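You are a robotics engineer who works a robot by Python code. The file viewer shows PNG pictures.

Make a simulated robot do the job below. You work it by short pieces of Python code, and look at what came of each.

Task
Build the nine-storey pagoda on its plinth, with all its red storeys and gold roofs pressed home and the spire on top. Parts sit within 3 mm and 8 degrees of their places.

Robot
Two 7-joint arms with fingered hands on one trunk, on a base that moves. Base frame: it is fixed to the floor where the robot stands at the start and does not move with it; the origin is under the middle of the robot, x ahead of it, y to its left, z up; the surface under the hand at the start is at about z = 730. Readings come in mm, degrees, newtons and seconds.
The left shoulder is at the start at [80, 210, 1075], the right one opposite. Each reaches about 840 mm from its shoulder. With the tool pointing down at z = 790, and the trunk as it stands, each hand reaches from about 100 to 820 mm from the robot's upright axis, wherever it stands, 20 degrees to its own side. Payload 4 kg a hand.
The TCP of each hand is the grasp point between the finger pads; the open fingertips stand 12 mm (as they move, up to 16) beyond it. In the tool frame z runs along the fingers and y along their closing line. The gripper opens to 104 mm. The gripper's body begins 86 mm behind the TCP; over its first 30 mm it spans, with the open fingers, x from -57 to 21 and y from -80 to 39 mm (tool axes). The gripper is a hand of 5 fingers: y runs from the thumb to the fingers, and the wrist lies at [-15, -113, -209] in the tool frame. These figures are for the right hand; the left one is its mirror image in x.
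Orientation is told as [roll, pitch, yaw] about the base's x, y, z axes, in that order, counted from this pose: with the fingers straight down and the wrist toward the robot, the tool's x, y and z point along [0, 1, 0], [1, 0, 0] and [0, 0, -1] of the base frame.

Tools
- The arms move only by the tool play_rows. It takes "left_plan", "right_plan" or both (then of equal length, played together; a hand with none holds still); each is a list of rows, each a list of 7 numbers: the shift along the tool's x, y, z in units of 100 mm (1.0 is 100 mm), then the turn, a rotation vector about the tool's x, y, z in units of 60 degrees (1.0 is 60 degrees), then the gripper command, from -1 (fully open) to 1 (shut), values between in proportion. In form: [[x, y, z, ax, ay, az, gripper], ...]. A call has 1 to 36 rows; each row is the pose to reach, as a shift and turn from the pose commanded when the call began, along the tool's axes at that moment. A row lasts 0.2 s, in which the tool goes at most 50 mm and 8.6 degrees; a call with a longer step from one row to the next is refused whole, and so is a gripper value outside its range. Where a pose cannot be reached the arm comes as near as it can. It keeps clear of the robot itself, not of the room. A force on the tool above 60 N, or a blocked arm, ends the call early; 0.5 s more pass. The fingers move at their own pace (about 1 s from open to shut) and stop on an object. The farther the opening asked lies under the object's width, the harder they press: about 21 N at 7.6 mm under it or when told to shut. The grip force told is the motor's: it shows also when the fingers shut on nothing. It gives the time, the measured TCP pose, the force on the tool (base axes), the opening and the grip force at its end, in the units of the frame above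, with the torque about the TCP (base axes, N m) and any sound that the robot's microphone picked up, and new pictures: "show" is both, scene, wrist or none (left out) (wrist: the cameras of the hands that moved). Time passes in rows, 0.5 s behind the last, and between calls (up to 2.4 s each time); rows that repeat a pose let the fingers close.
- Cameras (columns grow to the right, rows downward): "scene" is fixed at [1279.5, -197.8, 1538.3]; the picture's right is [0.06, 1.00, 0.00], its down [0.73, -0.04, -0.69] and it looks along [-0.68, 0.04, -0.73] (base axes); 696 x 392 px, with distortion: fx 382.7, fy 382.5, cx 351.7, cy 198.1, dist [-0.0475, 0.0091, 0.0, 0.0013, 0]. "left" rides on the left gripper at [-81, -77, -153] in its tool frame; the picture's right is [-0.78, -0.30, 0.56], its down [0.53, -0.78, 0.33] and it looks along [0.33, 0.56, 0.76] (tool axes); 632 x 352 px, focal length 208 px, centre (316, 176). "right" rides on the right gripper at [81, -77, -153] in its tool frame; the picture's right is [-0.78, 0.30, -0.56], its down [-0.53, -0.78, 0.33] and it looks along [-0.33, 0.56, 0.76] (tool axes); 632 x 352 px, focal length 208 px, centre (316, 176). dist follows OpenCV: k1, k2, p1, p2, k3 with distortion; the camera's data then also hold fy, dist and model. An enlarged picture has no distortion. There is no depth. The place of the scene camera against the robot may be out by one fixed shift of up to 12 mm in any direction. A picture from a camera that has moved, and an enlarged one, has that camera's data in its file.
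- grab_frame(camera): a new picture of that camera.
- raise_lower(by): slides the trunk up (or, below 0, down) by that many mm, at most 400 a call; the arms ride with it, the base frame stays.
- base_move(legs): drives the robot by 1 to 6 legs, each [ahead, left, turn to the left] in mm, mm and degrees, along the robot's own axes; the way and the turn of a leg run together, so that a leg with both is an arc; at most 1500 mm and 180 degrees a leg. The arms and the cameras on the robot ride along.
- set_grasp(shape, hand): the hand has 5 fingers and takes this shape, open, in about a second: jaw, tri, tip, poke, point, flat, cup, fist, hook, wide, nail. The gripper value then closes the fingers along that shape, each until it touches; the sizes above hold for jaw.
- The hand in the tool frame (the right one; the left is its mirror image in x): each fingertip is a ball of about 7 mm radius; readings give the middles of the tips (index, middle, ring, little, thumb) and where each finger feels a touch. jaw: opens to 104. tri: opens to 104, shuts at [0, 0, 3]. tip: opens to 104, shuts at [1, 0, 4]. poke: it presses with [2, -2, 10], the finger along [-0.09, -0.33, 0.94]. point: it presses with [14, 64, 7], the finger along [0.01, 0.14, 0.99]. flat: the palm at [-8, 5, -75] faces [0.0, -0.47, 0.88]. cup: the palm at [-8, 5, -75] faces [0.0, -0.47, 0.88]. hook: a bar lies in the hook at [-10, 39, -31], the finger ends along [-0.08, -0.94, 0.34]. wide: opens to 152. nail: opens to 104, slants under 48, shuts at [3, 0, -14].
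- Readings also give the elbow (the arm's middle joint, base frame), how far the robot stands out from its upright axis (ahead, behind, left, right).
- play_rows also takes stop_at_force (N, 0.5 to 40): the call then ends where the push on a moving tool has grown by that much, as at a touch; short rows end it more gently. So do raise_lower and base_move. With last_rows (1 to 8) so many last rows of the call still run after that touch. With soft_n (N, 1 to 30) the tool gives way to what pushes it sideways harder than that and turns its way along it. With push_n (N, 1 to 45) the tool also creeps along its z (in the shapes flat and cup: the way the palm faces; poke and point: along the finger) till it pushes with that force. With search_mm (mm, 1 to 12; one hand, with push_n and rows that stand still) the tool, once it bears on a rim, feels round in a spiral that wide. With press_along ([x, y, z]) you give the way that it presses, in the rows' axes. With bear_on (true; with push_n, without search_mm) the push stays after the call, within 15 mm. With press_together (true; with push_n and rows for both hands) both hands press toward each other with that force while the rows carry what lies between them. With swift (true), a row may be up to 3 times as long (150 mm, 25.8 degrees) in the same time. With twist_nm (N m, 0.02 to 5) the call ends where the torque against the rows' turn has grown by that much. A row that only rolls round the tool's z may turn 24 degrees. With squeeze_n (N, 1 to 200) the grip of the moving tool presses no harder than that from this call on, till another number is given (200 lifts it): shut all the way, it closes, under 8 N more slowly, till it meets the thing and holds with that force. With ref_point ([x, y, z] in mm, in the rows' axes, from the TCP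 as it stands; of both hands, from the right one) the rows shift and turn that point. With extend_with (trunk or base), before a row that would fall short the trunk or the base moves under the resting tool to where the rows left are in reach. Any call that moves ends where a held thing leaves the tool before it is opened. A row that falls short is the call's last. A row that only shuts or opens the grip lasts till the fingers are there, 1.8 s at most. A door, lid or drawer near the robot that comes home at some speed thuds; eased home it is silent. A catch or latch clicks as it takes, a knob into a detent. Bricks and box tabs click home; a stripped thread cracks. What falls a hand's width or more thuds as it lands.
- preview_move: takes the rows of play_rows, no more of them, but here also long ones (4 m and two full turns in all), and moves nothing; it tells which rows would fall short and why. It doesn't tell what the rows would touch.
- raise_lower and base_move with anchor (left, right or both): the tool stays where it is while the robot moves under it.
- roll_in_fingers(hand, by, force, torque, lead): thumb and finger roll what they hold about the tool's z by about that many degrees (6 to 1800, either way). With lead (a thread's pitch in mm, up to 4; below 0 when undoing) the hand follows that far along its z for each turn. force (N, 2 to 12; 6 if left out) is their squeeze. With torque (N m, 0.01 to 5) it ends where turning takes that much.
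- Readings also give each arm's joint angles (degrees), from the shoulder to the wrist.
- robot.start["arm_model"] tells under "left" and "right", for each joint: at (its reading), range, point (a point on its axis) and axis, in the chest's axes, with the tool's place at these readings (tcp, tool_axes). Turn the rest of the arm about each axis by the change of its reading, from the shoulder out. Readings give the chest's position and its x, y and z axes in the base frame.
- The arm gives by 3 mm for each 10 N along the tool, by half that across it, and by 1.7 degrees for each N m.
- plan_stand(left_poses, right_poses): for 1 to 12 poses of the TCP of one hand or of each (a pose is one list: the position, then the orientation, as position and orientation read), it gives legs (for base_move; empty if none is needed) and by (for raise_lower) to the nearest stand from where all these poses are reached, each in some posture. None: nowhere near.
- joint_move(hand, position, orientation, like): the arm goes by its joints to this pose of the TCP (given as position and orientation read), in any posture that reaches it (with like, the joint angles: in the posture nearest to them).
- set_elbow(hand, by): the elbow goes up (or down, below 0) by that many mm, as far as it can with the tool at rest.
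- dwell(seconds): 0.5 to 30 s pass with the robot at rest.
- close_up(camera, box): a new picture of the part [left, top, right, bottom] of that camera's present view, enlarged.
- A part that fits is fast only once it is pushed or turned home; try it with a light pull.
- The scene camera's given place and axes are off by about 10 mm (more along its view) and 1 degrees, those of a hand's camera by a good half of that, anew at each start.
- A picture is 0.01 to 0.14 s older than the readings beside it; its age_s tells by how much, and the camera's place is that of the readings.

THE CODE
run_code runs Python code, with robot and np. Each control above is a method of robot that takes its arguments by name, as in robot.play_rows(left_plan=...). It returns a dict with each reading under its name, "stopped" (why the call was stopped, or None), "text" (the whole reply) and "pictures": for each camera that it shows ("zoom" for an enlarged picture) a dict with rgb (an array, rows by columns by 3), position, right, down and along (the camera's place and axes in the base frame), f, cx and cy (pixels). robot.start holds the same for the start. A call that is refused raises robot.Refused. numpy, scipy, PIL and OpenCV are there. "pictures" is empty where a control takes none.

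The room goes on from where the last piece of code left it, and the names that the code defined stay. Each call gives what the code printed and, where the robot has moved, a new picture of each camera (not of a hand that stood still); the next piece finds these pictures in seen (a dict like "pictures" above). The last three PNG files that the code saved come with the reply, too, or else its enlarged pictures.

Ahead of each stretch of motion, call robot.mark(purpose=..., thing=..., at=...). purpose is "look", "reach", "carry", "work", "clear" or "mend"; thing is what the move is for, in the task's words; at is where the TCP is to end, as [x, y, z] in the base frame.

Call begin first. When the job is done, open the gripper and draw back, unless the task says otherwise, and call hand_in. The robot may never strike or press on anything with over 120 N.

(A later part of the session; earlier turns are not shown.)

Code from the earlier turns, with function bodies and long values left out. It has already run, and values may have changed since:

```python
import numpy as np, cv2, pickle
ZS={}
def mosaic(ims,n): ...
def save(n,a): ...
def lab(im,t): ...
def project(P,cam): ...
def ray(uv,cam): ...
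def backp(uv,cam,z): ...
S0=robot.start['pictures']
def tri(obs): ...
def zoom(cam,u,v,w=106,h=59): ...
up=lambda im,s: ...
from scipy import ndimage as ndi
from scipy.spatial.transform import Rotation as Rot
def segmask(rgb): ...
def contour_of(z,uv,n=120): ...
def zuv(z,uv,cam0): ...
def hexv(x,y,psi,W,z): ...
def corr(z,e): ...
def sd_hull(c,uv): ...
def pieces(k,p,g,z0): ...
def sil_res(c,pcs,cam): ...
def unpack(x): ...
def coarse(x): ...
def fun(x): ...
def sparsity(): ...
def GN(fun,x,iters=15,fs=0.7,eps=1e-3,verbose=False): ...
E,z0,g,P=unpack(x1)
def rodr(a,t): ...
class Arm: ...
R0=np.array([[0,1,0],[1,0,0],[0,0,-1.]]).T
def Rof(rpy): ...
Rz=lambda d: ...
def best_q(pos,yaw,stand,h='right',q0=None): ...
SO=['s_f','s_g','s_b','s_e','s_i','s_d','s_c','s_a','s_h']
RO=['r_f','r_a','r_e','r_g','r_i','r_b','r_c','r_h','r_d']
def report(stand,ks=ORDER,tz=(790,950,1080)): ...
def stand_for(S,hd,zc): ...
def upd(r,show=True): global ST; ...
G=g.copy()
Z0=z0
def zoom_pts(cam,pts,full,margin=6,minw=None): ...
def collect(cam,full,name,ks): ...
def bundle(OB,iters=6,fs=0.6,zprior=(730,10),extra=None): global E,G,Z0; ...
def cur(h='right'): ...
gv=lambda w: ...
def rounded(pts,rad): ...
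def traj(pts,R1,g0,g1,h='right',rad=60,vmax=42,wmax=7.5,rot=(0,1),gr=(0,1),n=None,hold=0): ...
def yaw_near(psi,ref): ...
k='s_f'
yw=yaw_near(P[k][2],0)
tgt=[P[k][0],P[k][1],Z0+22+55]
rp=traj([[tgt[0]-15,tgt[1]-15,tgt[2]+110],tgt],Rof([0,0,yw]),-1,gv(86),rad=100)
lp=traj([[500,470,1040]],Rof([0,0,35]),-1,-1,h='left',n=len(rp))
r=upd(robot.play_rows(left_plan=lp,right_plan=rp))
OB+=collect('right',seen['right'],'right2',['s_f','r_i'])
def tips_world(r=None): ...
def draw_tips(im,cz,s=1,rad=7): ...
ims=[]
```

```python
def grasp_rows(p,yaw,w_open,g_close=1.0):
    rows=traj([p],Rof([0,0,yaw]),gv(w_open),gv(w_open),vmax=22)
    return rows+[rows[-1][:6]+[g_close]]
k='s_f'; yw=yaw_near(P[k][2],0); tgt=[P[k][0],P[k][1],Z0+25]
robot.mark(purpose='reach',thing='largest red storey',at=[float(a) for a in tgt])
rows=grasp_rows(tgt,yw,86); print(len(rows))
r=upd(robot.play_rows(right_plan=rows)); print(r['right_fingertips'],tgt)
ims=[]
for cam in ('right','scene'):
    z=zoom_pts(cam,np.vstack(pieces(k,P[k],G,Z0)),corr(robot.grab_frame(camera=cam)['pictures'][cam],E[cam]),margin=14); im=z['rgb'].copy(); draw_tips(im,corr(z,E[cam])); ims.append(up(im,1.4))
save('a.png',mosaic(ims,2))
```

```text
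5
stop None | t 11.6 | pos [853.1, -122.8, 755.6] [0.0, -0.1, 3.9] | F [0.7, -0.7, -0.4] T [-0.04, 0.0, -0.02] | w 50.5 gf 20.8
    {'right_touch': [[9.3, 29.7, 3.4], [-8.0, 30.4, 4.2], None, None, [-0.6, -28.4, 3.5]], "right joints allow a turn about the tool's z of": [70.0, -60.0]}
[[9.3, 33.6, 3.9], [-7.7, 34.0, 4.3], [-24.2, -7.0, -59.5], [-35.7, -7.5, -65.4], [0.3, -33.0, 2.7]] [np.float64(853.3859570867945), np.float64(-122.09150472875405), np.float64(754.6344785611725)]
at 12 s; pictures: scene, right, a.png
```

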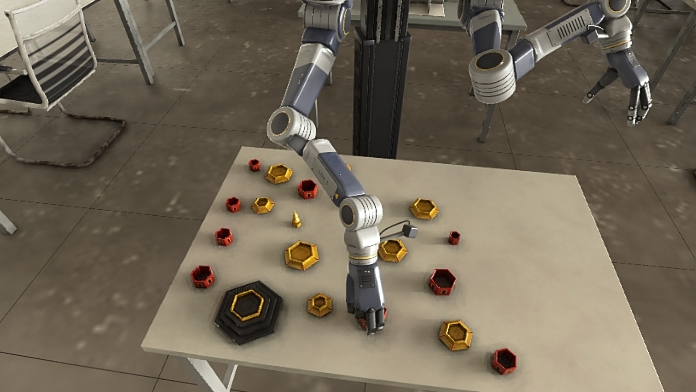

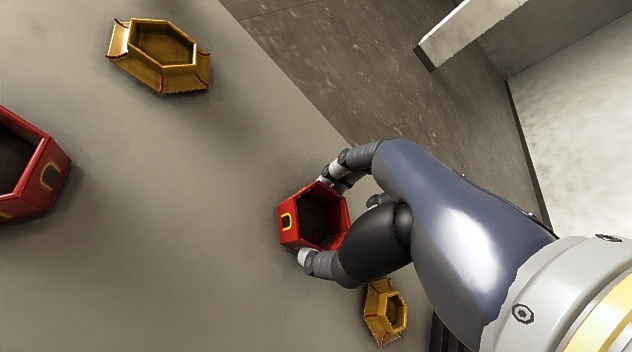

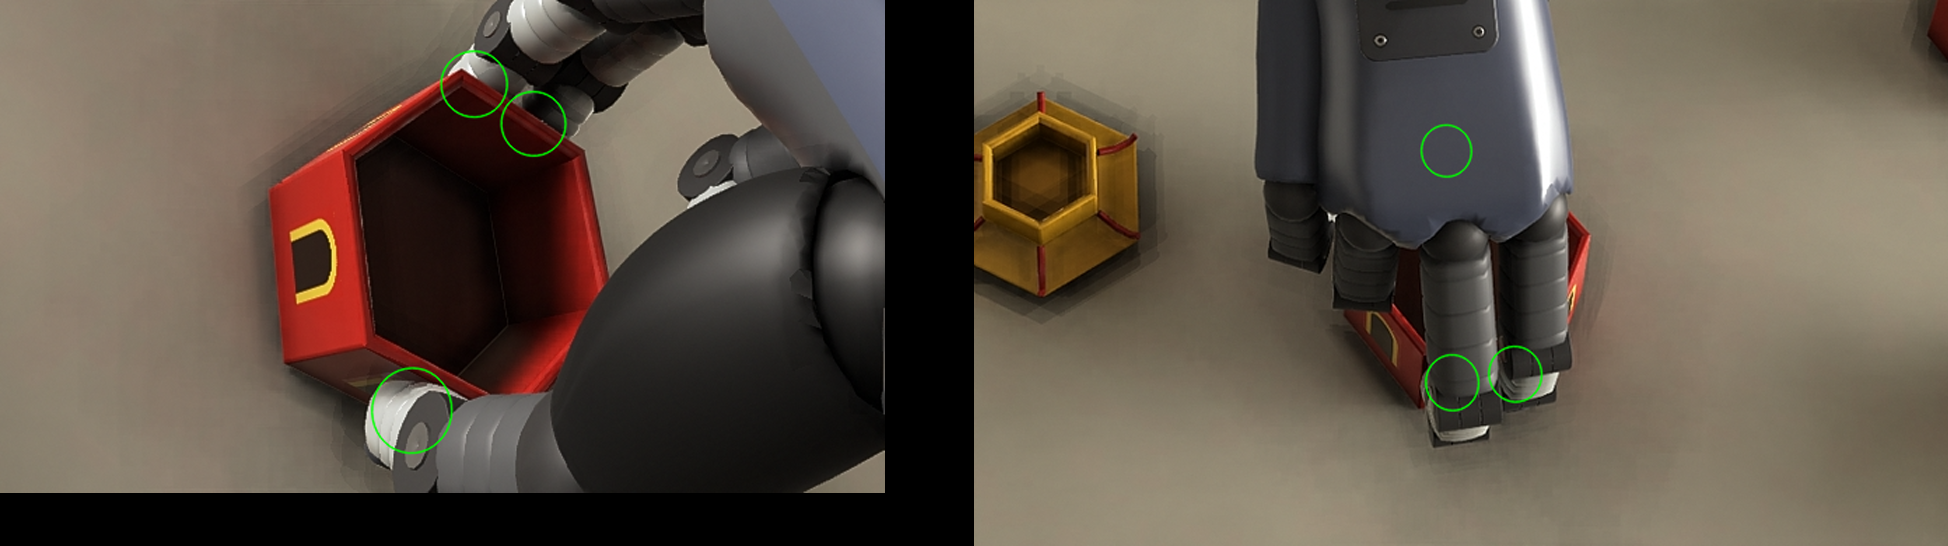

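```python
DIM={}
for i,k in enumerate(SO): DIM[k]=dict(W=58-4*i,H=31.2-0.8*i)
for i,k in enumerate(RO): DIM[k]=dict(W=82.2-4*i,Wc=60.2-4*i)
DIM['plinth']=dict(W=63.8)
print([(k,P[k][3:].round(2)) for k in SO],[(k,P[k][3:].round(2)) for k in RO])
def lpieces(k):
    d=DIM[k]
    if k[:2]=='s_': return [np.vstack([hexv(0,0,0,d['W'],0),hexv(0,0,0,d['W'],d['H'])])]
    if k[:2]=='r_': return [np.vstack([hexv(0,0,0,d['W'],5.95),hexv(0,0,0,d['W'],6.1)]),np.vstack([hexv(0,0,0,d['Wc'],11),hexv(0,0,0,d['Wc'],19.95)])]
    if k=='plinth': return [np.vstack([hexv(0,0,0,d['W'],31.3),hexv(0,0,0,d['W'],40.5)])]
    if k=='spire': return [np.vstack([hexv(0,0,0,d['W'],0),hexv(0,0,0,d['W'],d['H'])])]
def Tof(x): return Rot.from_rotvec(np.radians([x[3],x[4],0])).as_matrix()@Rz(x[5]),np.array(x[:3])
def wpieces(k,x):
    R,t=Tof(x); return [q@R.T+t for q in lpieces(k)]
def feats(z):
    if '_f' not in z:
        f=cv2.GaussianBlur(z['rgb'].astype(np.float32),(0,0),0.6); R,G_,B=f[...,0],f[...,1],f[...,2]
        z['_f']=dict(red=(R-G_)/(R+G_+25),gold=(G_-B)/(G_+B+25),L=(R+G_)/2)
    return z['_f']
def samples(k,x,cz,occ=(),step=6,eave_only=False):
    R,t=Tof(x); L=lpieces(k); UV=[project(q@R.T+t,cz) for q in L]; X=[];N=[]
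    for j,(q,uv) in enumerate(zip(L,UV)):
        if eave_only and j: continue
        h=cv2.convexHull(uv.astype(np.float32),returnPoints=False)[:,0]
        for a,b in zip(h,np.roll(h,-1)):
            l=np.linalg.norm(uv[a]-uv[b]); L3=np.linalg.norm(q[a]-q[b])
            if l<10: continue
            m=(3.0 if (k[:2]=='r_' and j==0) else 1.5)/L3
            u=np.linspace(m,1-m,max(2,int(l/step)))[:,None]; Xs=q[a]*(1-u)+q[b]*u
            e=(uv[b]-uv[a])/l; n=np.array([e[1],-e[0]]); n*=np.sign(n@(uv[a]-uv.mean(0)))
            p=project(Xs@R.T+t,cz); ok=np.ones(len(p),bool)
            for jj,u2 in enumerate(UV):
                if jj!=j: ok&=sd_hull(p,u2)>3
            for o in occ: ok&=sd_hull(p,project(o,cz))>5
            H,W=cz['rgb'].shape[:2]; ok&=(p[:,0]>10)&(p[:,0]<W-10)&(p[:,1]>10)&(p[:,1]<H-10)
            X+=list(Xs[ok]); N+=[n]*ok.sum()
    return np.array(X).reshape(-1,3),np.array(N).reshape(-1,2)
def find_edges(k,p,N,F,rad):
    own=F['red'] if k[:2]=='s_' else F['gold']
    s=np.arange(-rad-3,rad+3.01,0.5); T=np.stack([-N[:,1],N[:,0]],1)
    def prof(I):
        v=0
        for a in (-4,-2,0,2,4):
            q=p[:,None,:]+s[None,:,None]*N[:,None,:]+a*T[:,None,:]-0.5
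            v=v+ndi.map_coordinates(I,[q[...,1],q[...,0]],order=1,mode='nearest')/5
        return v
    o=prof(own); sc=np.clip(-np.gradient(o,0.5,axis=1),0,None)*150
    if k[:2]=='r_': sc=sc+0.3*abs(np.gradient(prof(F['L']),0.5,axis=1))
    inner=np.roll(o,5,axis=1); sc=sc*(inner>0.25); sc[:,:6]=0; sc[:,-6:]=0
    i=np.argmax(sc*(1-0.3*(s/rad)**2)[None],1); d=np.zeros(len(p)); val=sc[np.arange(len(p)),i]
    for j in range(len(p)):
        sl=slice(max(0,i[j]-3),i[j]+4); w=sc[j,sl]**2; d[j]=(w@s[sl])/(w.sum()+1e-9)
    return d,val>3.5
def track(k,x0,views,sig=(3,3,3,3,3,3),occ=(),rads=(14,8,4,3,3),ret=False,mu=None):
    x=np.array(x0,float); mu=np.array(x0 if mu is None else mu,float); sig=np.array(sig,float)
    for rad in rads:
        M=[]
        for cz in views:
            X,N=samples(k,x,cz,occ)
            if len(X)==0: continue
            R,t=Tof(x); p=project(X@R.T+t,cz); d,ok=find_edges(k,p,N,feats(cz),rad)
            M.append((cz,X[ok],N[ok],(p+d[:,None]*N)[ok]))
        def res(x):
            R,t=Tof(x); return np.concatenate([np.sum((project(X@R.T+t,cz)-q)*N,1) for cz,X,N,q in M])
        for it,fs in enumerate(np.geomspace(rad/2,max(.5,rad/8),6)):
            r=res(x); J=np.stack([(res(x+1e-3*np.eye(6)[i])-r)/1e-3 for i in range(6)],1); w=0.6/(1+(r/fs)**2)**1.5
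            H=J.T@(J*w[:,None])+np.diag(1/sig**2); x=x-np.linalg.solve(H,J.T@(w*r)+(x-mu)/sig**2)
    r=res(x); info=dict(n=[len(m[1]) for m in M],inl=float(np.mean(abs(r)<1).round(2)),med=float(np.median(abs(r)).round(2)),sd=np.sqrt(np.diag(np.linalg.inv(H))).round(2),M=M)
    return x,info
def show_fit(cz,items,s=1.4):
    im=up(cz['rgb'],s).copy()
    for (k,x,info),col in zip(items,[(0,255,255),(0,255,0),(255,0,255)]):
        for q in wpieces(k,x):
            uv=project(q,cz)*s-.5; h=cv2.convexHull(uv.astype(np.float32))
            cv2.polylines(im,[(h*16).astype(np.int32)],True,col,1,cv2.LINE_AA,4)
        if info:
            for m in info['M']:
                if m[0] is cz:
                    for p in m[3]: cv2.circle(im,(int(p[0]*s),int(p[1]*s)),1,(0,0,255),-1)
    return im
def view(cam,pts,margin=8):
    full=robot.grab_frame(camera=cam)['pictures'][cam]
    z=zoom_pts(cam,pts,corr(full,E[cam]),margin=margin); cz=corr(z,E[cam]); cz['raw']={a:b for a,b in z.items() if a!='rgb'}; return cz
def pinfo(n,x,i): print(n,x.round(2),'n',i['n'],'inl',i['inl'],'med',i['med'],'sd',i['sd'])
def table_pose(k): return np.array([P[k][0],P[k][1],Z0,0,0,P[k][2]])
k='s_f'; x0=table_pose(k)
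vr=view('right',np.vstack(wpieces(k,x0))); vs=view('scene',np.vstack(wpieces(k,x0)))
print(x0.round(2))
for nm,V in (('hand',[vr]),('scene',[vs]),('both',[vr,vs])):
    x,i=track(k,x0,V); pinfo(nm,x,i)
save('a.png',mosaic([show_fit(v,[(k,x,i)]) for v in (vr,vs)],2))
```

```text
[('s_f', array([57.99, 31.18])), ('s_g', array([54.11, 30.28])), ('s_b', array([49.97, 29.46])), ('s_e', array([45.85, 28.66])), ('s_i', array([41.86, 28.14])), ('s_d', array([37.88, 26.99])), ('s_c', array([33.66, 26.39])), ('s_a', array([29.9 , 25.48])), ('s_h', array([25.94, 24.81]))] [('r_f', array([82.28, 60.28])), ('r_a', array([78.35, 56.2 ])), ('r_e', array([74.22, 52.18])), ('r_g', array([70.25, 48.3 ])), ('r_i', array([66.19, 44.15])), ('r_b', array([62.25, 40.28])), ('r_c', array([58.2 , 36.17])), ('r_h', array([54.22, 32.26])), ('r_d', array([50.2 , 28.23]))]
[ 853.39 -122.09  729.63    0.      0.     63.95]
hand [ 852.83 -122.55  729.25   -1.81    0.79   63.4 ] n [98] inl 0.68 med 0.38 sd [0.38 0.2  0.33 0.7  1.16 0.6 ]
scene [ 854.36 -121.46  729.43   -0.22   -0.73   64.13] n [29] inl 0.93 med 0.08 sd [1.03 0.34 2.55 1.28 1.81 0.82]
both [ 853.12 -122.24  729.27   -0.39   -0.45   64.55] n [99, 26] inl 0.76 med 0.22 sd [0.19 0.13 0.14 0.6  0.68 0.37]
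at 12 s; pictures: a.png
```

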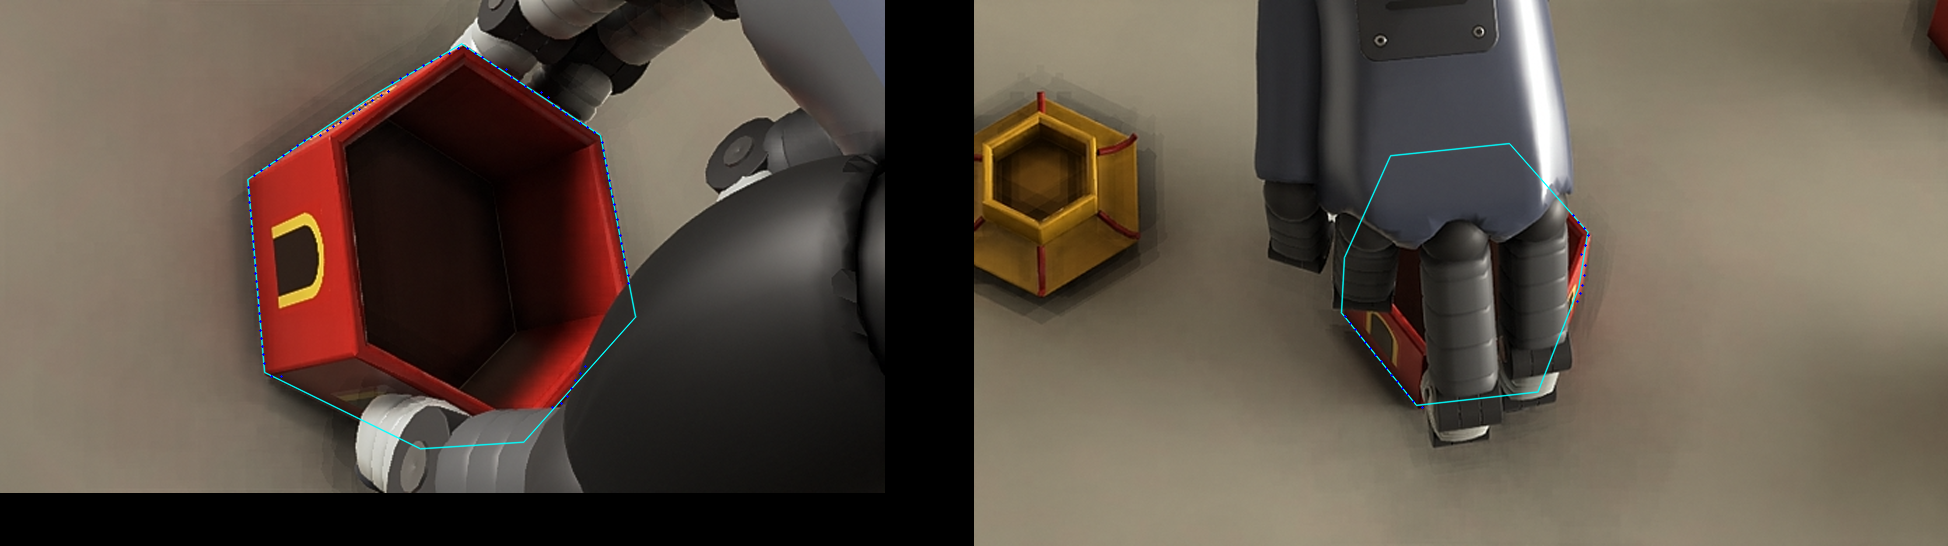

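```python
def to_hand(x):
    p,R=cur(); Rp,t=Tof(x); return R.T@Rp,R.T@(t-p)
def x_of(Rp,t):
    n=Rp[:,2]; ax=np.cross([0,0,1.],n); s=np.linalg.norm(ax); rv=ax/(s+1e-12)*np.arctan2(s,n[2])
    Ry=Rot.from_rotvec(rv).as_matrix().T@Rp
    return np.r_[t,np.degrees(rv[:2]),np.degrees(np.arctan2(Ry[1,0],Ry[0,0]))]
def from_hand(Hh):
    p,R=cur(); return x_of(R@Hh[0],p+R@Hh[1])
def tool_for(Hh,x):
    Rp,t=Tof(x); R=Rp@Hh[0].T; return t-R@Hh[1],R
def tool_yaw(R): M=R@R0.T; return np.degrees(np.arctan2(M[1,0],M[0,0]))
def seat_pose(Hh,xy,z,psi,yawref=-39.6):
    c=[tool_for(Hh,[xy[0],xy[1],z,0,0,psi+60*j]) for j in range(6)]
    return min(c,key=lambda a: abs((tool_yaw(a[1])-yawref+180)%360-180))
x,i=track(k,x0,[vr,vs],sig=(3,3,.5,.4,.4,3)); pinfo('held',x,i)
HH=to_hand(x); print(HH[1])
AX=P['plinth'][:2].copy(); PSI=P['plinth'][2]%60
ph,Rh=seat_pose(HH,AX,Z0+40.5+12,PSI); p,_=cur()
rows=traj([p+[0,0,80],ph+[0,0,30],ph],Rh,1,1,rad=[60,40],rot=(0.15,0.9))
print(len(rows),ph,robot.preview_move(right_plan=rows)['text'][:200])
robot.mark(purpose='carry',thing='largest red storey',at=[float(a) for a in ph])
r=upd(robot.play_rows(right_plan=rows))
xp=from_hand(HH); xt=table_pose('plinth')
pts=np.vstack(wpieces(k,xp)+wpieces('plinth',xt))
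vr=view('right',pts); vs=view('scene',pts)
print('pred',xp.round(2),xt.round(2))
for nm,V in (('hand',[vr]),('scene',[vs]),('both',[vr,vs])):
    x,i=track(k,xp,V,sig=(3,3,3,1,1,2)); pinfo(nm,x,i)
    x2,i2=track('plinth',xt,V,occ=wpieces(k,x),sig=(3,3,1,.1,.1,.5)); pinfo('   plinth',x2,i2)
save('a.png',mosaic([show_fit(v,[(k,x,i),('plinth',x2,i2)]) for v in (vr,vs)],2))
```

```text
held [ 853.   -122.17  729.34   -0.1    -0.07   64.54] n [99, 26] inl 0.76 med 0.29 sd [0.14 0.1  0.13 0.33 0.35 0.31]
[ 0.63723259 -0.1001603  26.25522555]
12 [ 831.3267572  -398.93922963  808.38860232] every row is in reach
right fingertips at the last pose, as now bent (base frame): [[862.0, -413.0, 802.0], [851.0, -426.0, 802.0], [809.0, -412.0, 866.0], [801.0, -421.0, 871.0], [805.0, -377.0, 803.
stop None | t 14.5 | pos [829.3, -397.5, 806.6] [0.1, 0.2, -40.5] | F [0.1, -0.2, -1.2] T [0.0, -0.01, 0.02] | w 49.3 gf 20.9
    {'right_touch': [[9.2, 29.9, 4.0], [-8.3, 30.3, 3.6], None, None, [-0.3, -28.3, 3.1]], "right joints allow a turn about the tool's z of": [60.0, -90.0]}
pred [ 829.6  -396.86  780.35    0.16    0.18   20.14] [ 831.71 -398.36  729.63    0.      0.     80.37]
hand [ 828.41 -397.79  782.85    0.39   -0.34   20.25] n [103] inl 0.9 med 0.19 sd [0.11 0.22 0.23 0.59 0.57 0.33]
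   plinth [ 830.   -397.16  730.96    0.01   -0.01   80.44] n [66] inl 1.0 med 0.42 sd [0.12 0.27 0.69 0.1  0.1  0.27]
scene [ 830.42 -398.75  780.64   -0.08    0.35   20.1 ] n [67] inl 0.72 med 0.24 sd [1.23 0.56 2.21 0.75 0.88 0.6 ]
   plinth [ 832.22 -397.99  729.69    0.     -0.     80.37] n [48] inl 0.96 med 0.21 sd [0.52 0.28 0.97 0.1  0.1  0.36]
both [ 829.07 -399.3   780.31   -0.19    1.18   19.5 ] n [105, 64] inl 0.57 med 0.77 sd [0.11 0.19 0.22 0.65 0.54 0.34]
   plinth [ 830.77 -398.88  727.06    0.      0.01   80.34] n [67, 48] inl 0.82 med 0.4 sd [0.1  0.14 0.28 0.1  0.1  0.25]
at 14 s; pictures: scene, right, a.png
```

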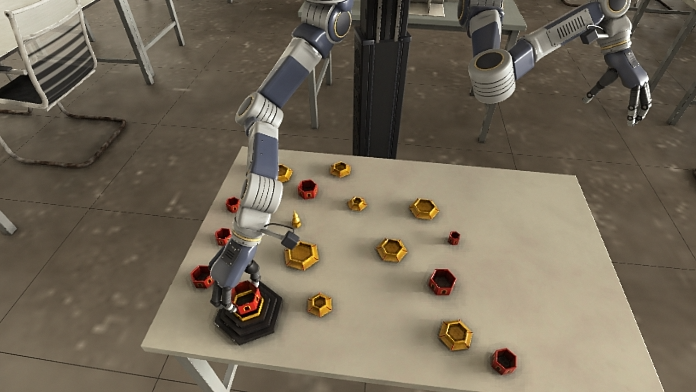

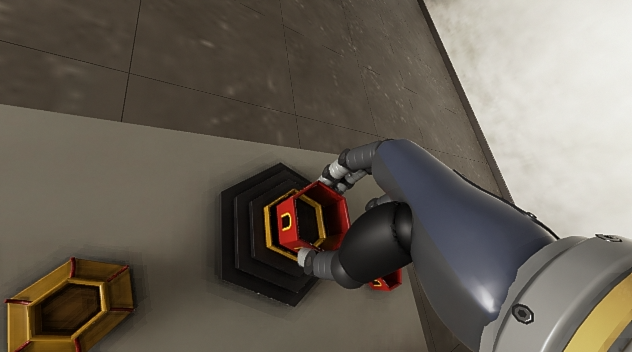

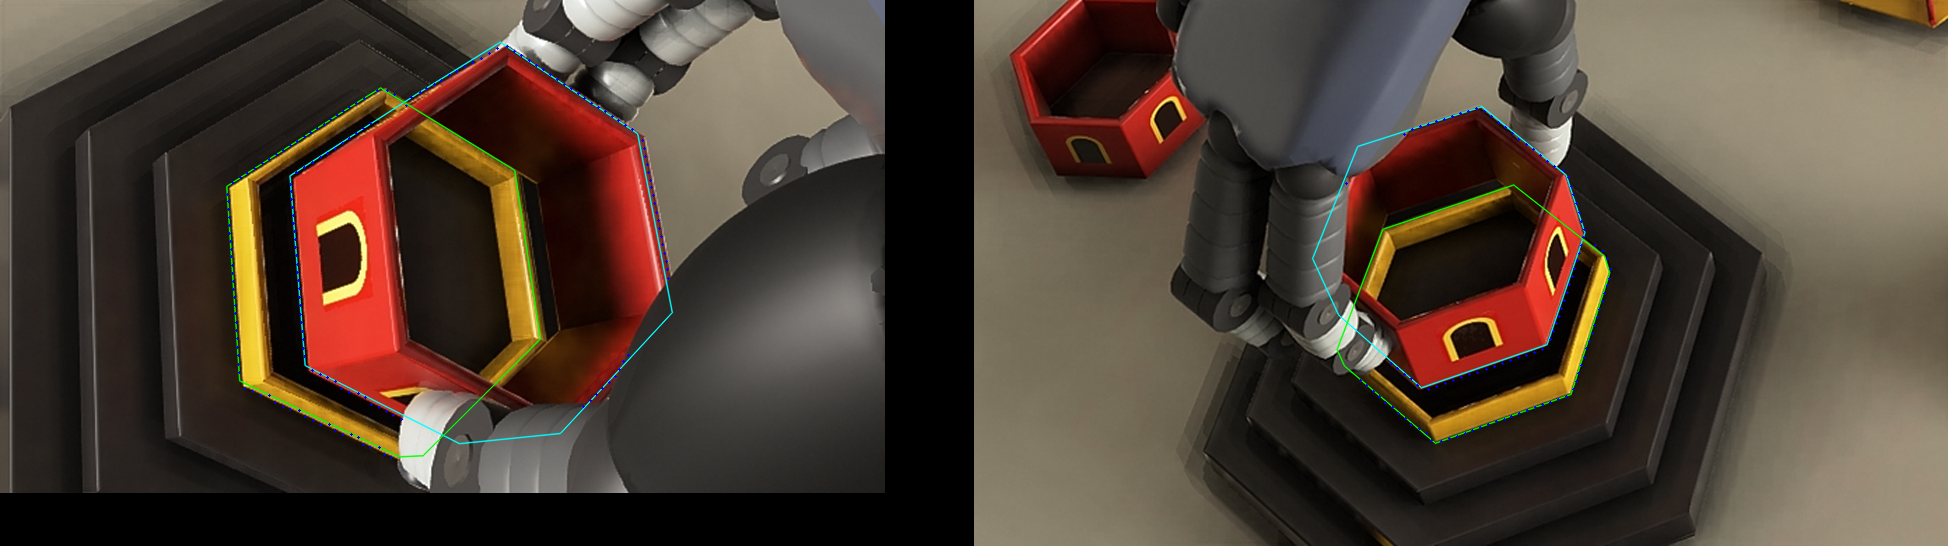

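```python
gf=robot.grab_frame(camera='right'); print({k:v for k,v in gf.items() if k!='pictures'})
def camR(z):
    U,_,Vt=np.linalg.svd(np.stack([z['right'],z['down'],z['along']],1)); return U@Vt
Rt0=Rof(robot.start['right_orientation']); CAM_R=Rt0.T@camR(S0['right']); CAM_T=Rt0.T@(S0['right']['position']-np.array(robot.start['right_position']))
print(CAM_T,CAM_R)
def tool_from_cam(z):
    R=camR(z)@CAM_R.T; return z['position']-R@CAM_T,R
for z in (seen['right'],vr['raw'],gf['pictures']['right']):
    p,R=tool_from_cam(z); print(z['position'],p.round(2),Rot.from_matrix(R@R0.T).as_euler('xyz',degrees=True).round(2))
for o in OB:
    if o['st'] in('right2',): p,R=tool_from_cam(o['z']); print(p.round(2),Rot.from_matrix(R@R0.T).as_euler('xyz',degrees=True).round(2))
```

```text
{'stopped': None, 'text': 'taken', 'taken': ''}
[  80.97022845  -77.         -154.75891607] [[-0.77616755 -0.53527239 -0.33323775]
 [ 0.29744676 -0.77684048  0.55501738]
 [-0.55595805  0.33166599  0.76217341]]
[ 823.5 -289.1  960.8] [ 829.2  -400.19  805.68] [  0.04   0.23 -40.43]
[ 823.5 -289.1  960.8] [ 829.2  -400.19  805.68] [  0.04   0.23 -40.43]
[ 823.5 -289.1  960.8] [ 829.2  -400.19  805.68] [  0.04   0.23 -40.43]
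[ 850.44 -122.64  808.36] [-0.33 -0.11  4.1 ]
[ 850.44 -122.64  808.36] [-0.33 -0.11  4.1 ]
at 14 s; pictures: none, as the robot has not moved
```

```python
def feats(z):
    if '_f2' not in z:
        f=cv2.GaussianBlur(z['rgb'].astype(np.float32),(0,0),0.6); R,G_,B=f[...,0],f[...,1],f[...,2]
        z['_f2']=dict(red=1.35*(R-G_)/(R+G_+90),gold=1.35*(G_-B)/(G_+B+90),L=(R+G_)/2)
    return z['_f2']
CAM_T=np.array([81,-77,-153.3])
def cur(h='right'):
    if h=='left': return np.array(ST[h+'_position'],float),Rof(ST[h+'_orientation'])
    return tool_from_cam(robot.grab_frame(camera='right')['pictures']['right'])
def relative(k,xp,kt,xt,vr,vs,show=True):
    x,i=track(k,xp,[vr],sig=(3,3,3,1,1,2))
    xh,ih=track(kt,xt,[vr],occ=wpieces(k,x),sig=(2,2,1,.1,.1,.5))
    xs,i_s=track(kt,xt,[vs],occ=wpieces(k,x),sig=(.7,.7,.3,.1,.1,.3),rads=(5,3,3))
    d=xh[:3]-xs[:3]; v2=dict(vr); v2['position']=vr['position']-d
    x1=x.copy(); x1[:3]-=d
    xb,ib=track(k,x1,[v2,vs],sig=(2,2,2,1.5,1.5,2),rads=(6,4,3,3))
    if show:
        pinfo('held/hand',x,i); pinfo('top/hand ',xh,ih); pinfo('top/scene',xs,i_s); pinfo('held/both',xb,ib)
        print('rel hand',(x-xh)[:3].round(2),'rel both',(xb-xs)[:3].round(2),'tilt',xb[3:5].round(2),'yaw',((xb[5]-xs[5]+30)%60-30).round(2))
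        xh2,ih2=track(kt,xs,[v2],occ=wpieces(k,xb),sig=(.1,.1,.1,.01,.01,.1),rads=(3,))
        save('a.png',mosaic([show_fit(v2,[(k,xb,ib),(kt,xs,ih2)]),show_fit(vs,[(k,xb,ib),(kt,xs,i_s)])],2))
    return xb,xs,d,x
xb,xs,d,xhand=relative(k,xp,'plinth',xt,vr,vs)
print(d)
```

```text
held/hand [ 828.42 -398.15  782.47    0.26   -0.23   20.2 ] n [106] inl 0.89 med 0.15 sd [0.1  0.21 0.23 0.58 0.55 0.33]
top/hand  [ 830.01 -397.41  730.88    0.01   -0.01   80.37] n [66] inl 1.0 med 0.32 sd [0.11 0.27 0.7  0.1  0.1  0.26]
top/scene [ 831.85 -398.23  729.62   -0.      0.     80.4 ] n [47] inl 1.0 med 0.06 sd [0.2  0.14 0.29 0.1  0.1  0.25]
held/both [ 830.26 -398.96  781.18    0.34    0.04   20.18] n [106, 64] inl 0.86 med 0.3 sd [0.1  0.17 0.17 0.55 0.53 0.29]
rel hand [-1.59 -0.73 51.59] rel both [-1.59 -0.73 51.56] tilt [0.34 0.04] yaw -0.22
[-1.8355204   0.81704456  1.26318845]
at 14 s; pictures: a.png
```

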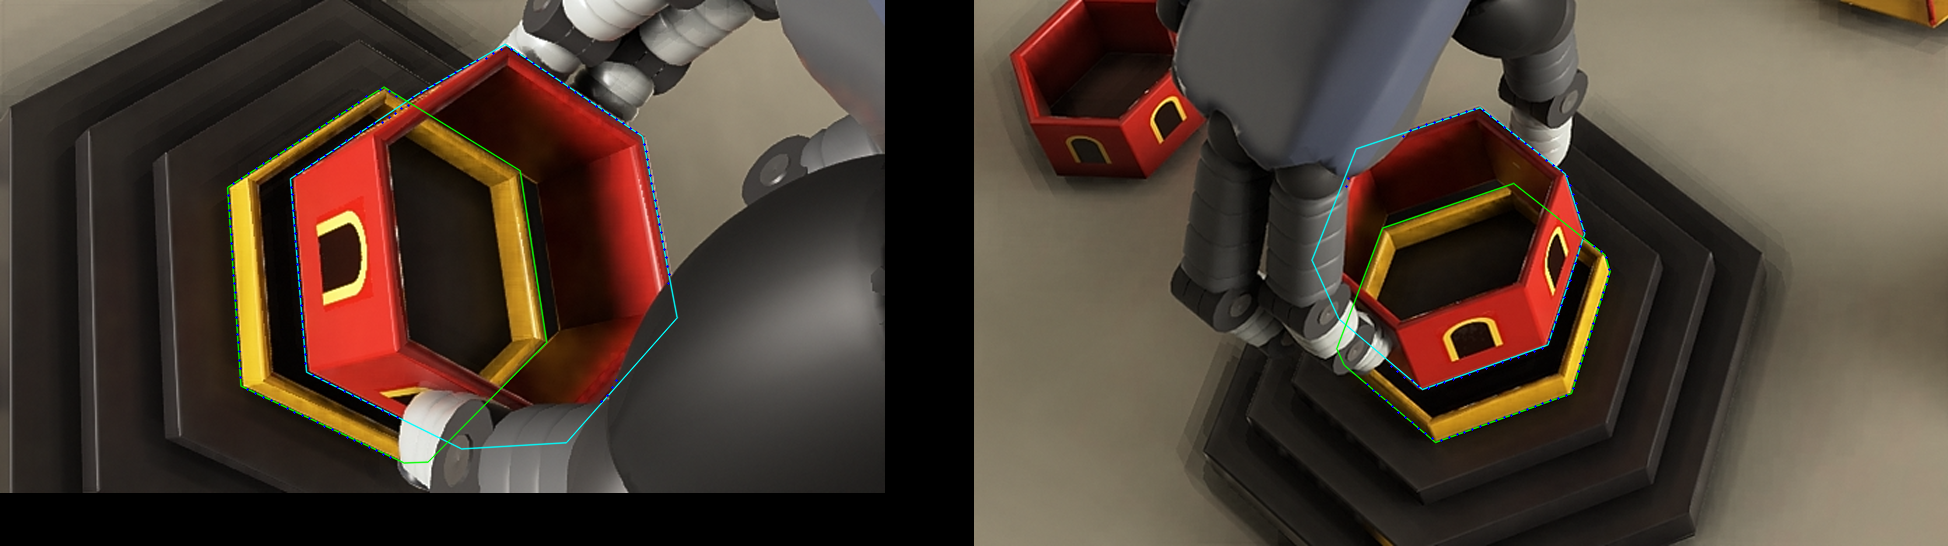

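```python
def insert_rows(xb,xs,depths,g=1.0,tilt_gain=0.7):
    p,R=cur(); Rp,t=Tof(xb)
    dyaw=(xs[5]-xb[5]+30)%60-30
    xg=np.r_[xs[0],xs[1],xb[2],xb[3:5]*(1-tilt_gain),xb[5]+dyaw]; Rg,tg=Tof(xg); dR=Rg@Rp.T
    dp=tg+dR@(p-t)-p; rv=np.degrees(Rot.from_matrix(R.T@dR@R).as_rotvec())/60
    rows=[]
    for j,dz in enumerate(depths):
        f=min(1,(j+1)/1.5)
        rows.append([float(a) for a in np.r_[R.T@(dp*f-[0,0,dz])/100,rv*f,g]])
    return rows,p+dp-[0,0,depths[-1]]
rows,pe=insert_rows(xb,xs,[3,6,8,10,12,14,16,18,20,22])
robot.mark(purpose='carry',thing='largest red storey',at=[float(a) for a in pe])
print(cur()[0])
r=upd(robot.play_rows(right_plan=rows,stop_at_force=5)); print(cur()[0])
def look_seated(k,x0,cams=('right','scene'),sig=(1,1,4,1,1,1)):
    V=[view(c,np.vstack(wpieces(k,x0)),margin=14) for c in cams]
    save('a.png',mosaic([up(v['rgb'],1.4) for v in V],2)); return V
xp=xb.copy(); xp[:2]=xs[:2]; xp[2]=Z0+33
V=look_seated(k,xp)
```

```text
[ 829.18590217 -400.22201234  807.14304802]
stop stopped in row 8 (right hand): the force on the tool changed by as much as was asked; the commanded pose now lies on the row's line, as far along as the tool got | t 16.5 | pos [831.8, -397.6, 795.1] [0.1, 0.0, -40.4] | F [-0.9, -0.6, -0.1] T [0.03, -0.01, 0.0] | w 49.3 gf 21.4
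    {'right_touch': [[7.3, 29.1, 4.0], [-9.1, 29.0, 3.6], None, None, [-0.5, -28.8, 3.2]], "right joints allow a turn about the tool's z of": [50.0, -80.0], 'stopped in row 8 (right hand)': "the force on the tool changed by as much as was asked; the commanded pose now lies on the row's line, as far along as the tool got"}
[ 833.03737891 -397.67634515  796.21524235]
at 16 s; pictures: scene, right, a.png
```

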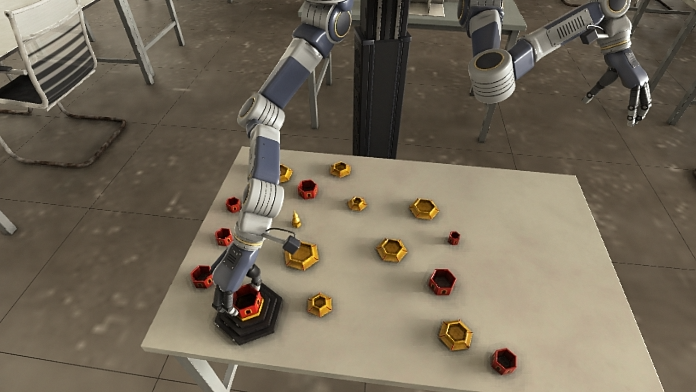

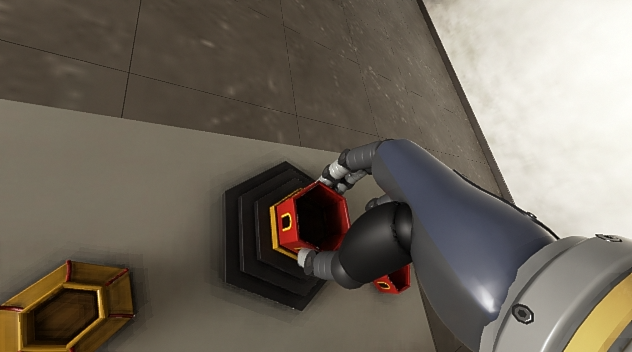

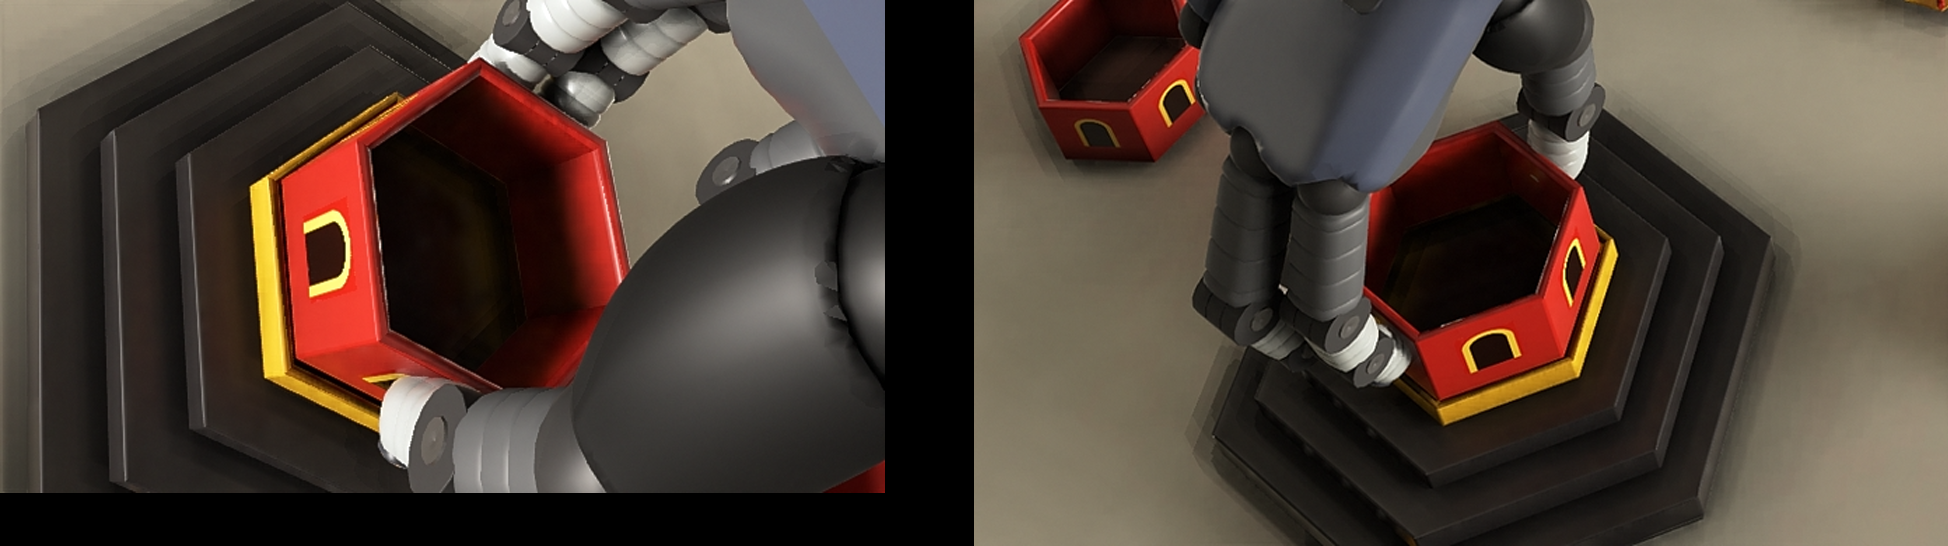

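```python
xp=from_hand(HH); print(xp.round(2))
vr,vs=V
xb,xs,d,xhand=relative(k,xp,'plinth',xt,vr,vs); print(d)
z1=zoom('right',272,222); z2=zoom('right',295,245)
save('b.png',mosaic([up(z1['rgb'],1.5),up(z2['rgb'],1.5),up(ZS['plinth']['rgb'][60:260,240:460],4)],2))
```

```text
[ 833.45 -397.12  769.96   -0.05   -0.08   20.3 ]
held/hand [ 832.33 -395.63  771.61    0.12   -0.8    20.45] n [99] inl 0.89 med 0.3 sd [0.12 0.24 0.27 0.64 0.6  0.37]
top/hand  [ 831.57 -396.04  730.69    0.01   -0.01   80.44] n [57] inl 1.0 med 0.37 sd [0.13 0.32 0.76 0.1  0.1  0.29]
top/scene [ 831.84 -398.27  729.62   -0.      0.     80.35] n [40] inl 1.0 med 0.07 sd [0.2  0.15 0.29 0.1  0.1  0.26]
held/both [ 832.73 -398.08  770.2     0.19   -0.93   20.41] n [100, 61] inl 0.8 med 0.37 sd [0.12 0.17 0.18 0.57 0.59 0.35]
rel hand [ 0.76  0.41 40.92] rel both [ 0.9   0.2  40.58] tilt [ 0.19 -0.93] yaw 0.06
[-0.27193867  2.23745063  1.06841654]
at 16 s; pictures: a.png, b.png
```

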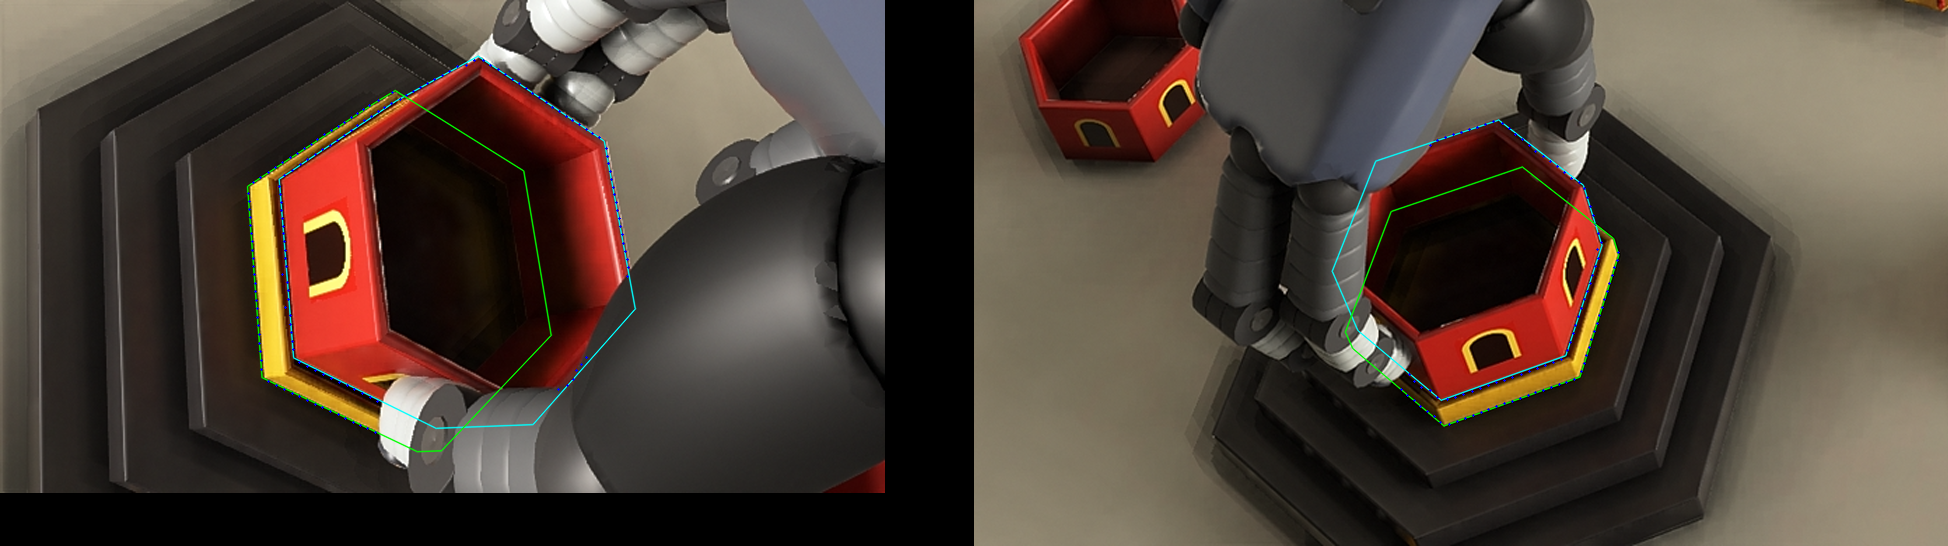

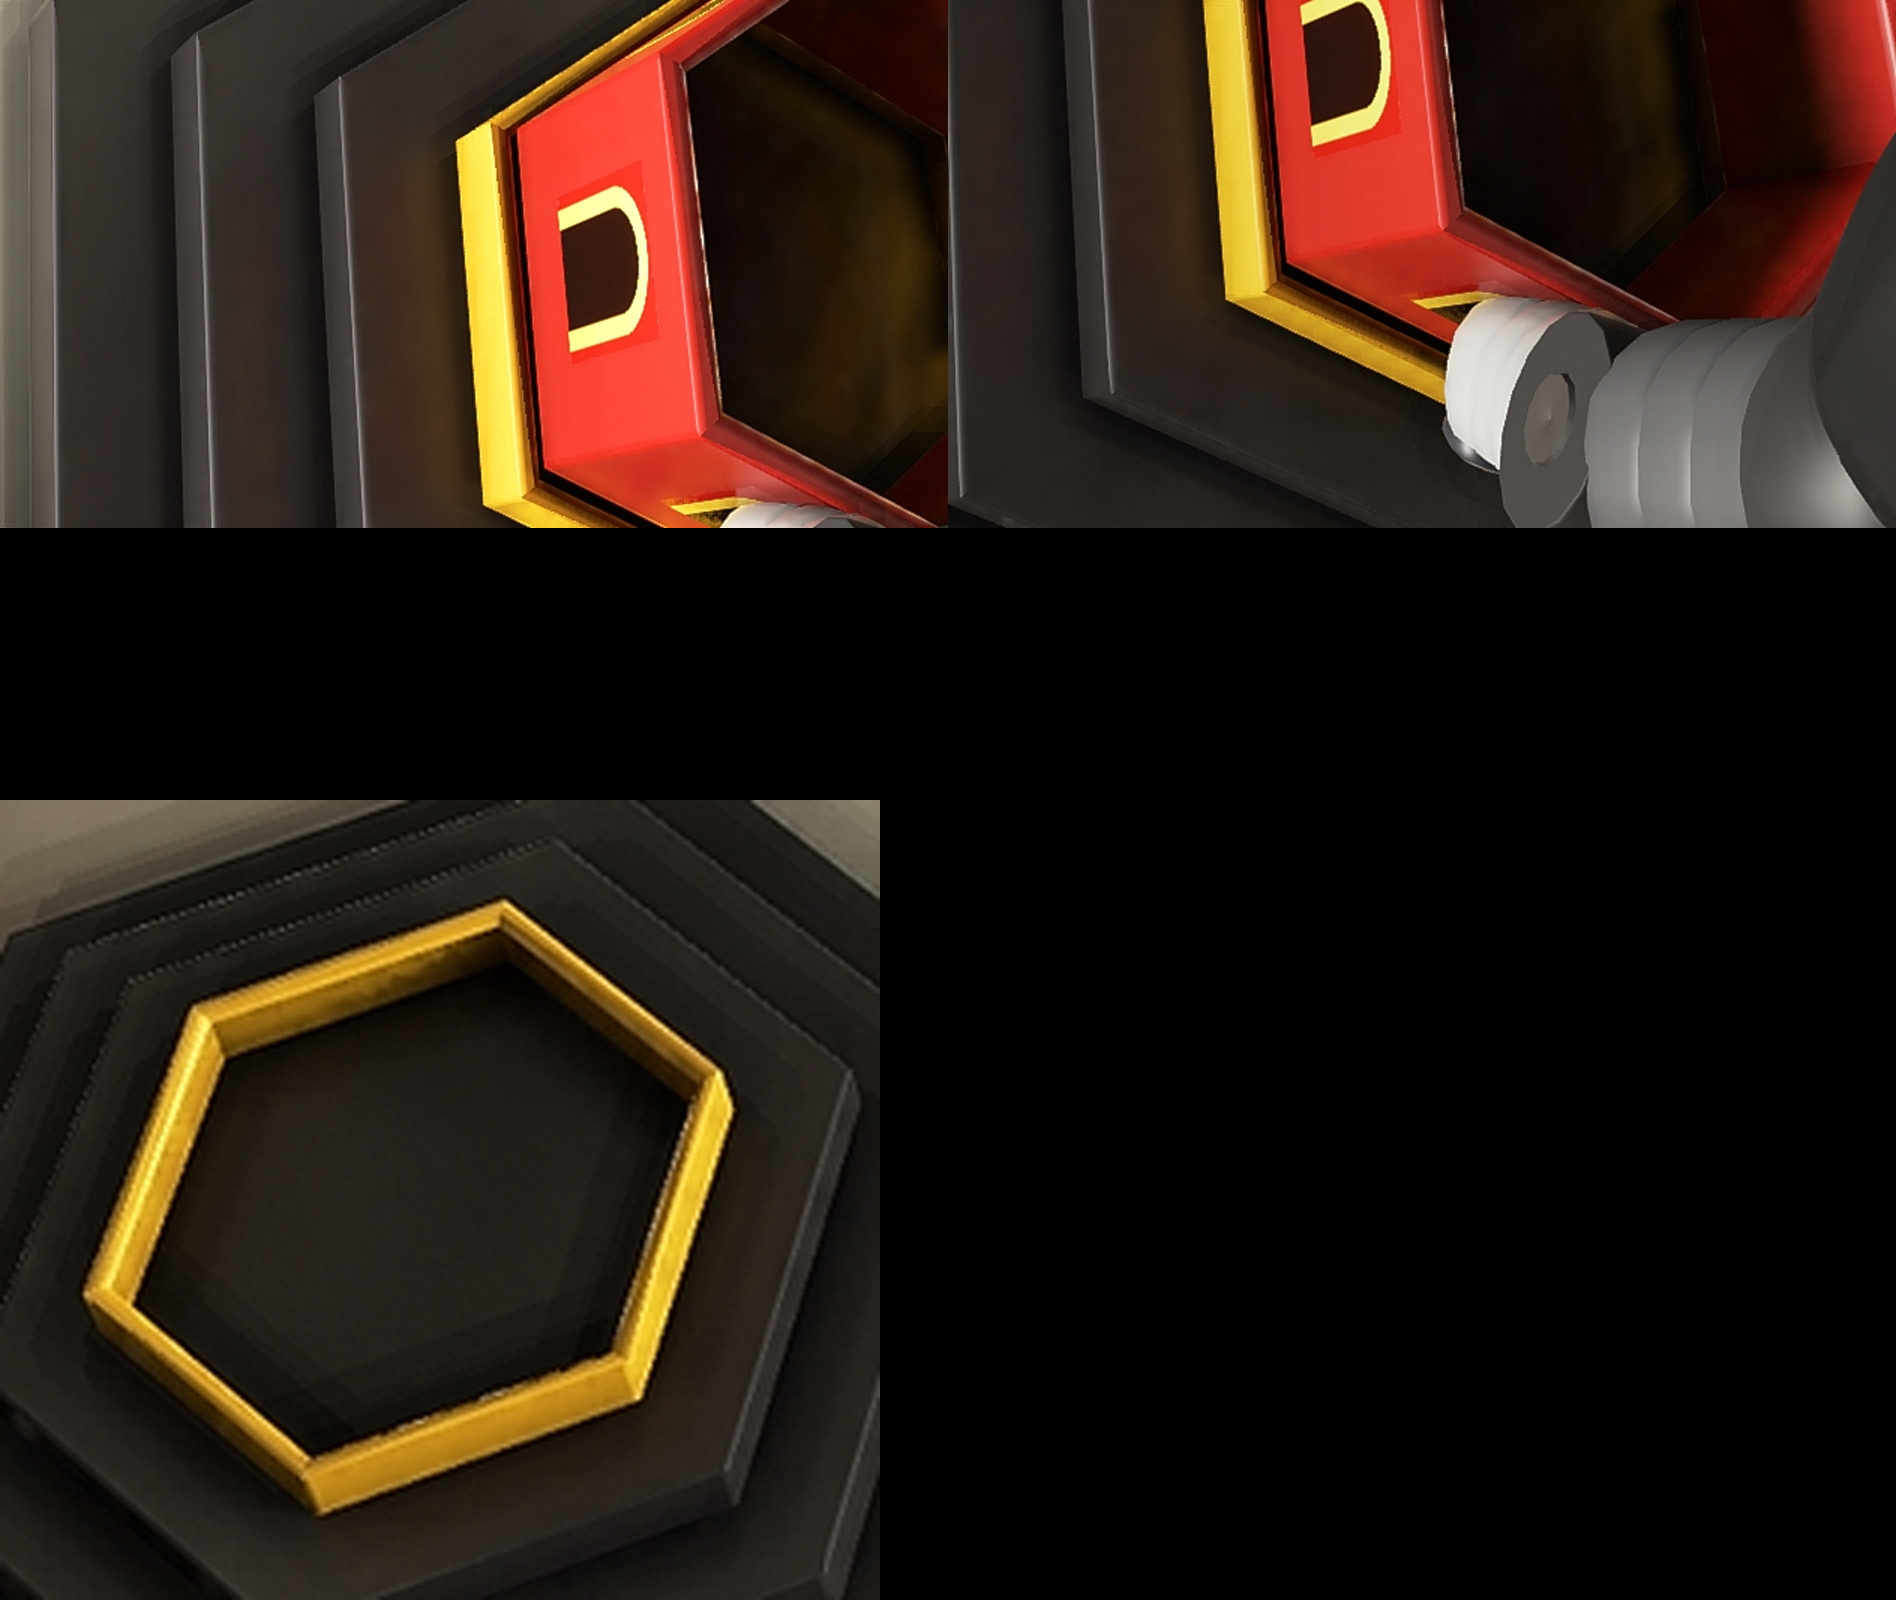

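```python
rows,pe=insert_rows(xb,xs,[0,0,1.5,3,5,7,9,11,12],tilt_gain=0.5)
robot.mark(purpose='work',thing='largest red storey',at=[float(a) for a in pe])
r=upd(robot.play_rows(right_plan=rows,stop_at_force=6))
def remeasure(k,kt,xt,xp=None):
    xp=from_hand(HH) if xp is None else xp
    pts=np.vstack(wpieces(k,xp)+wpieces(kt,xt))
    vr=view('right',pts); vs=view('scene',pts)
    return relative(k,xp,kt,xt,vr,vs)
xb,xs,d,xhand=remeasure(k,'plinth',xt); print(d)
```

```text
stop stopped in row 9 (right hand): the force on the tool changed by as much as was asked; the commanded pose now lies on the row's line, as far along as the tool got | t 19.0 | pos [831.9, -397.1, 786.9] [-0.3, 0.1, -40.3] | F [-0.9, 0.1, 2.9] T [-0.03, 0.0, 0.02] | w 48.4 gf 21.2
    {'right_touch': [[8.6, 27.7, 4.0], [-9.2, 29.9, 3.9], None, None, [-0.2, -28.8, 2.9]], "right joints allow a turn about the tool's z of": [50.0, -80.0], 'heard': 'snap', 'stopped in row 9 (right hand)': "the force on the tool changed by as much as was asked; the commanded pose now lies on the row's line, as far along as the tool got"}
held/hand [ 830.51 -399.87  758.27   -0.53    1.02   19.19] n [102] inl 0.74 med 0.43 sd [0.13 0.29 0.3  0.63 0.58 0.45]
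top/hand  [ 830.26 -395.32  730.54    0.     -0.01   80.51] n [62] inl 1.0 med 0.26 sd [0.12 0.31 0.68 0.1  0.1  0.26]
top/scene [ 831.84 -398.26  729.62   -0.      0.     80.35] n [41] inl 1.0 med 0.08 sd [0.21 0.15 0.29 0.1  0.1  0.26]
held/both [ 831.95 -401.84  758.33   -0.83    1.37   18.86] n [105, 27] inl 0.58 med 0.59 sd [0.18 0.29 0.26 0.71 0.48 0.34]
rel hand [ 0.25 -4.55 27.72] rel both [ 0.1  -3.57 28.71] tilt [-0.83  1.37] yaw -1.5
[-1.57916761  2.94395521  0.92265637]
at 19 s; pictures: scene, right, a.png
```

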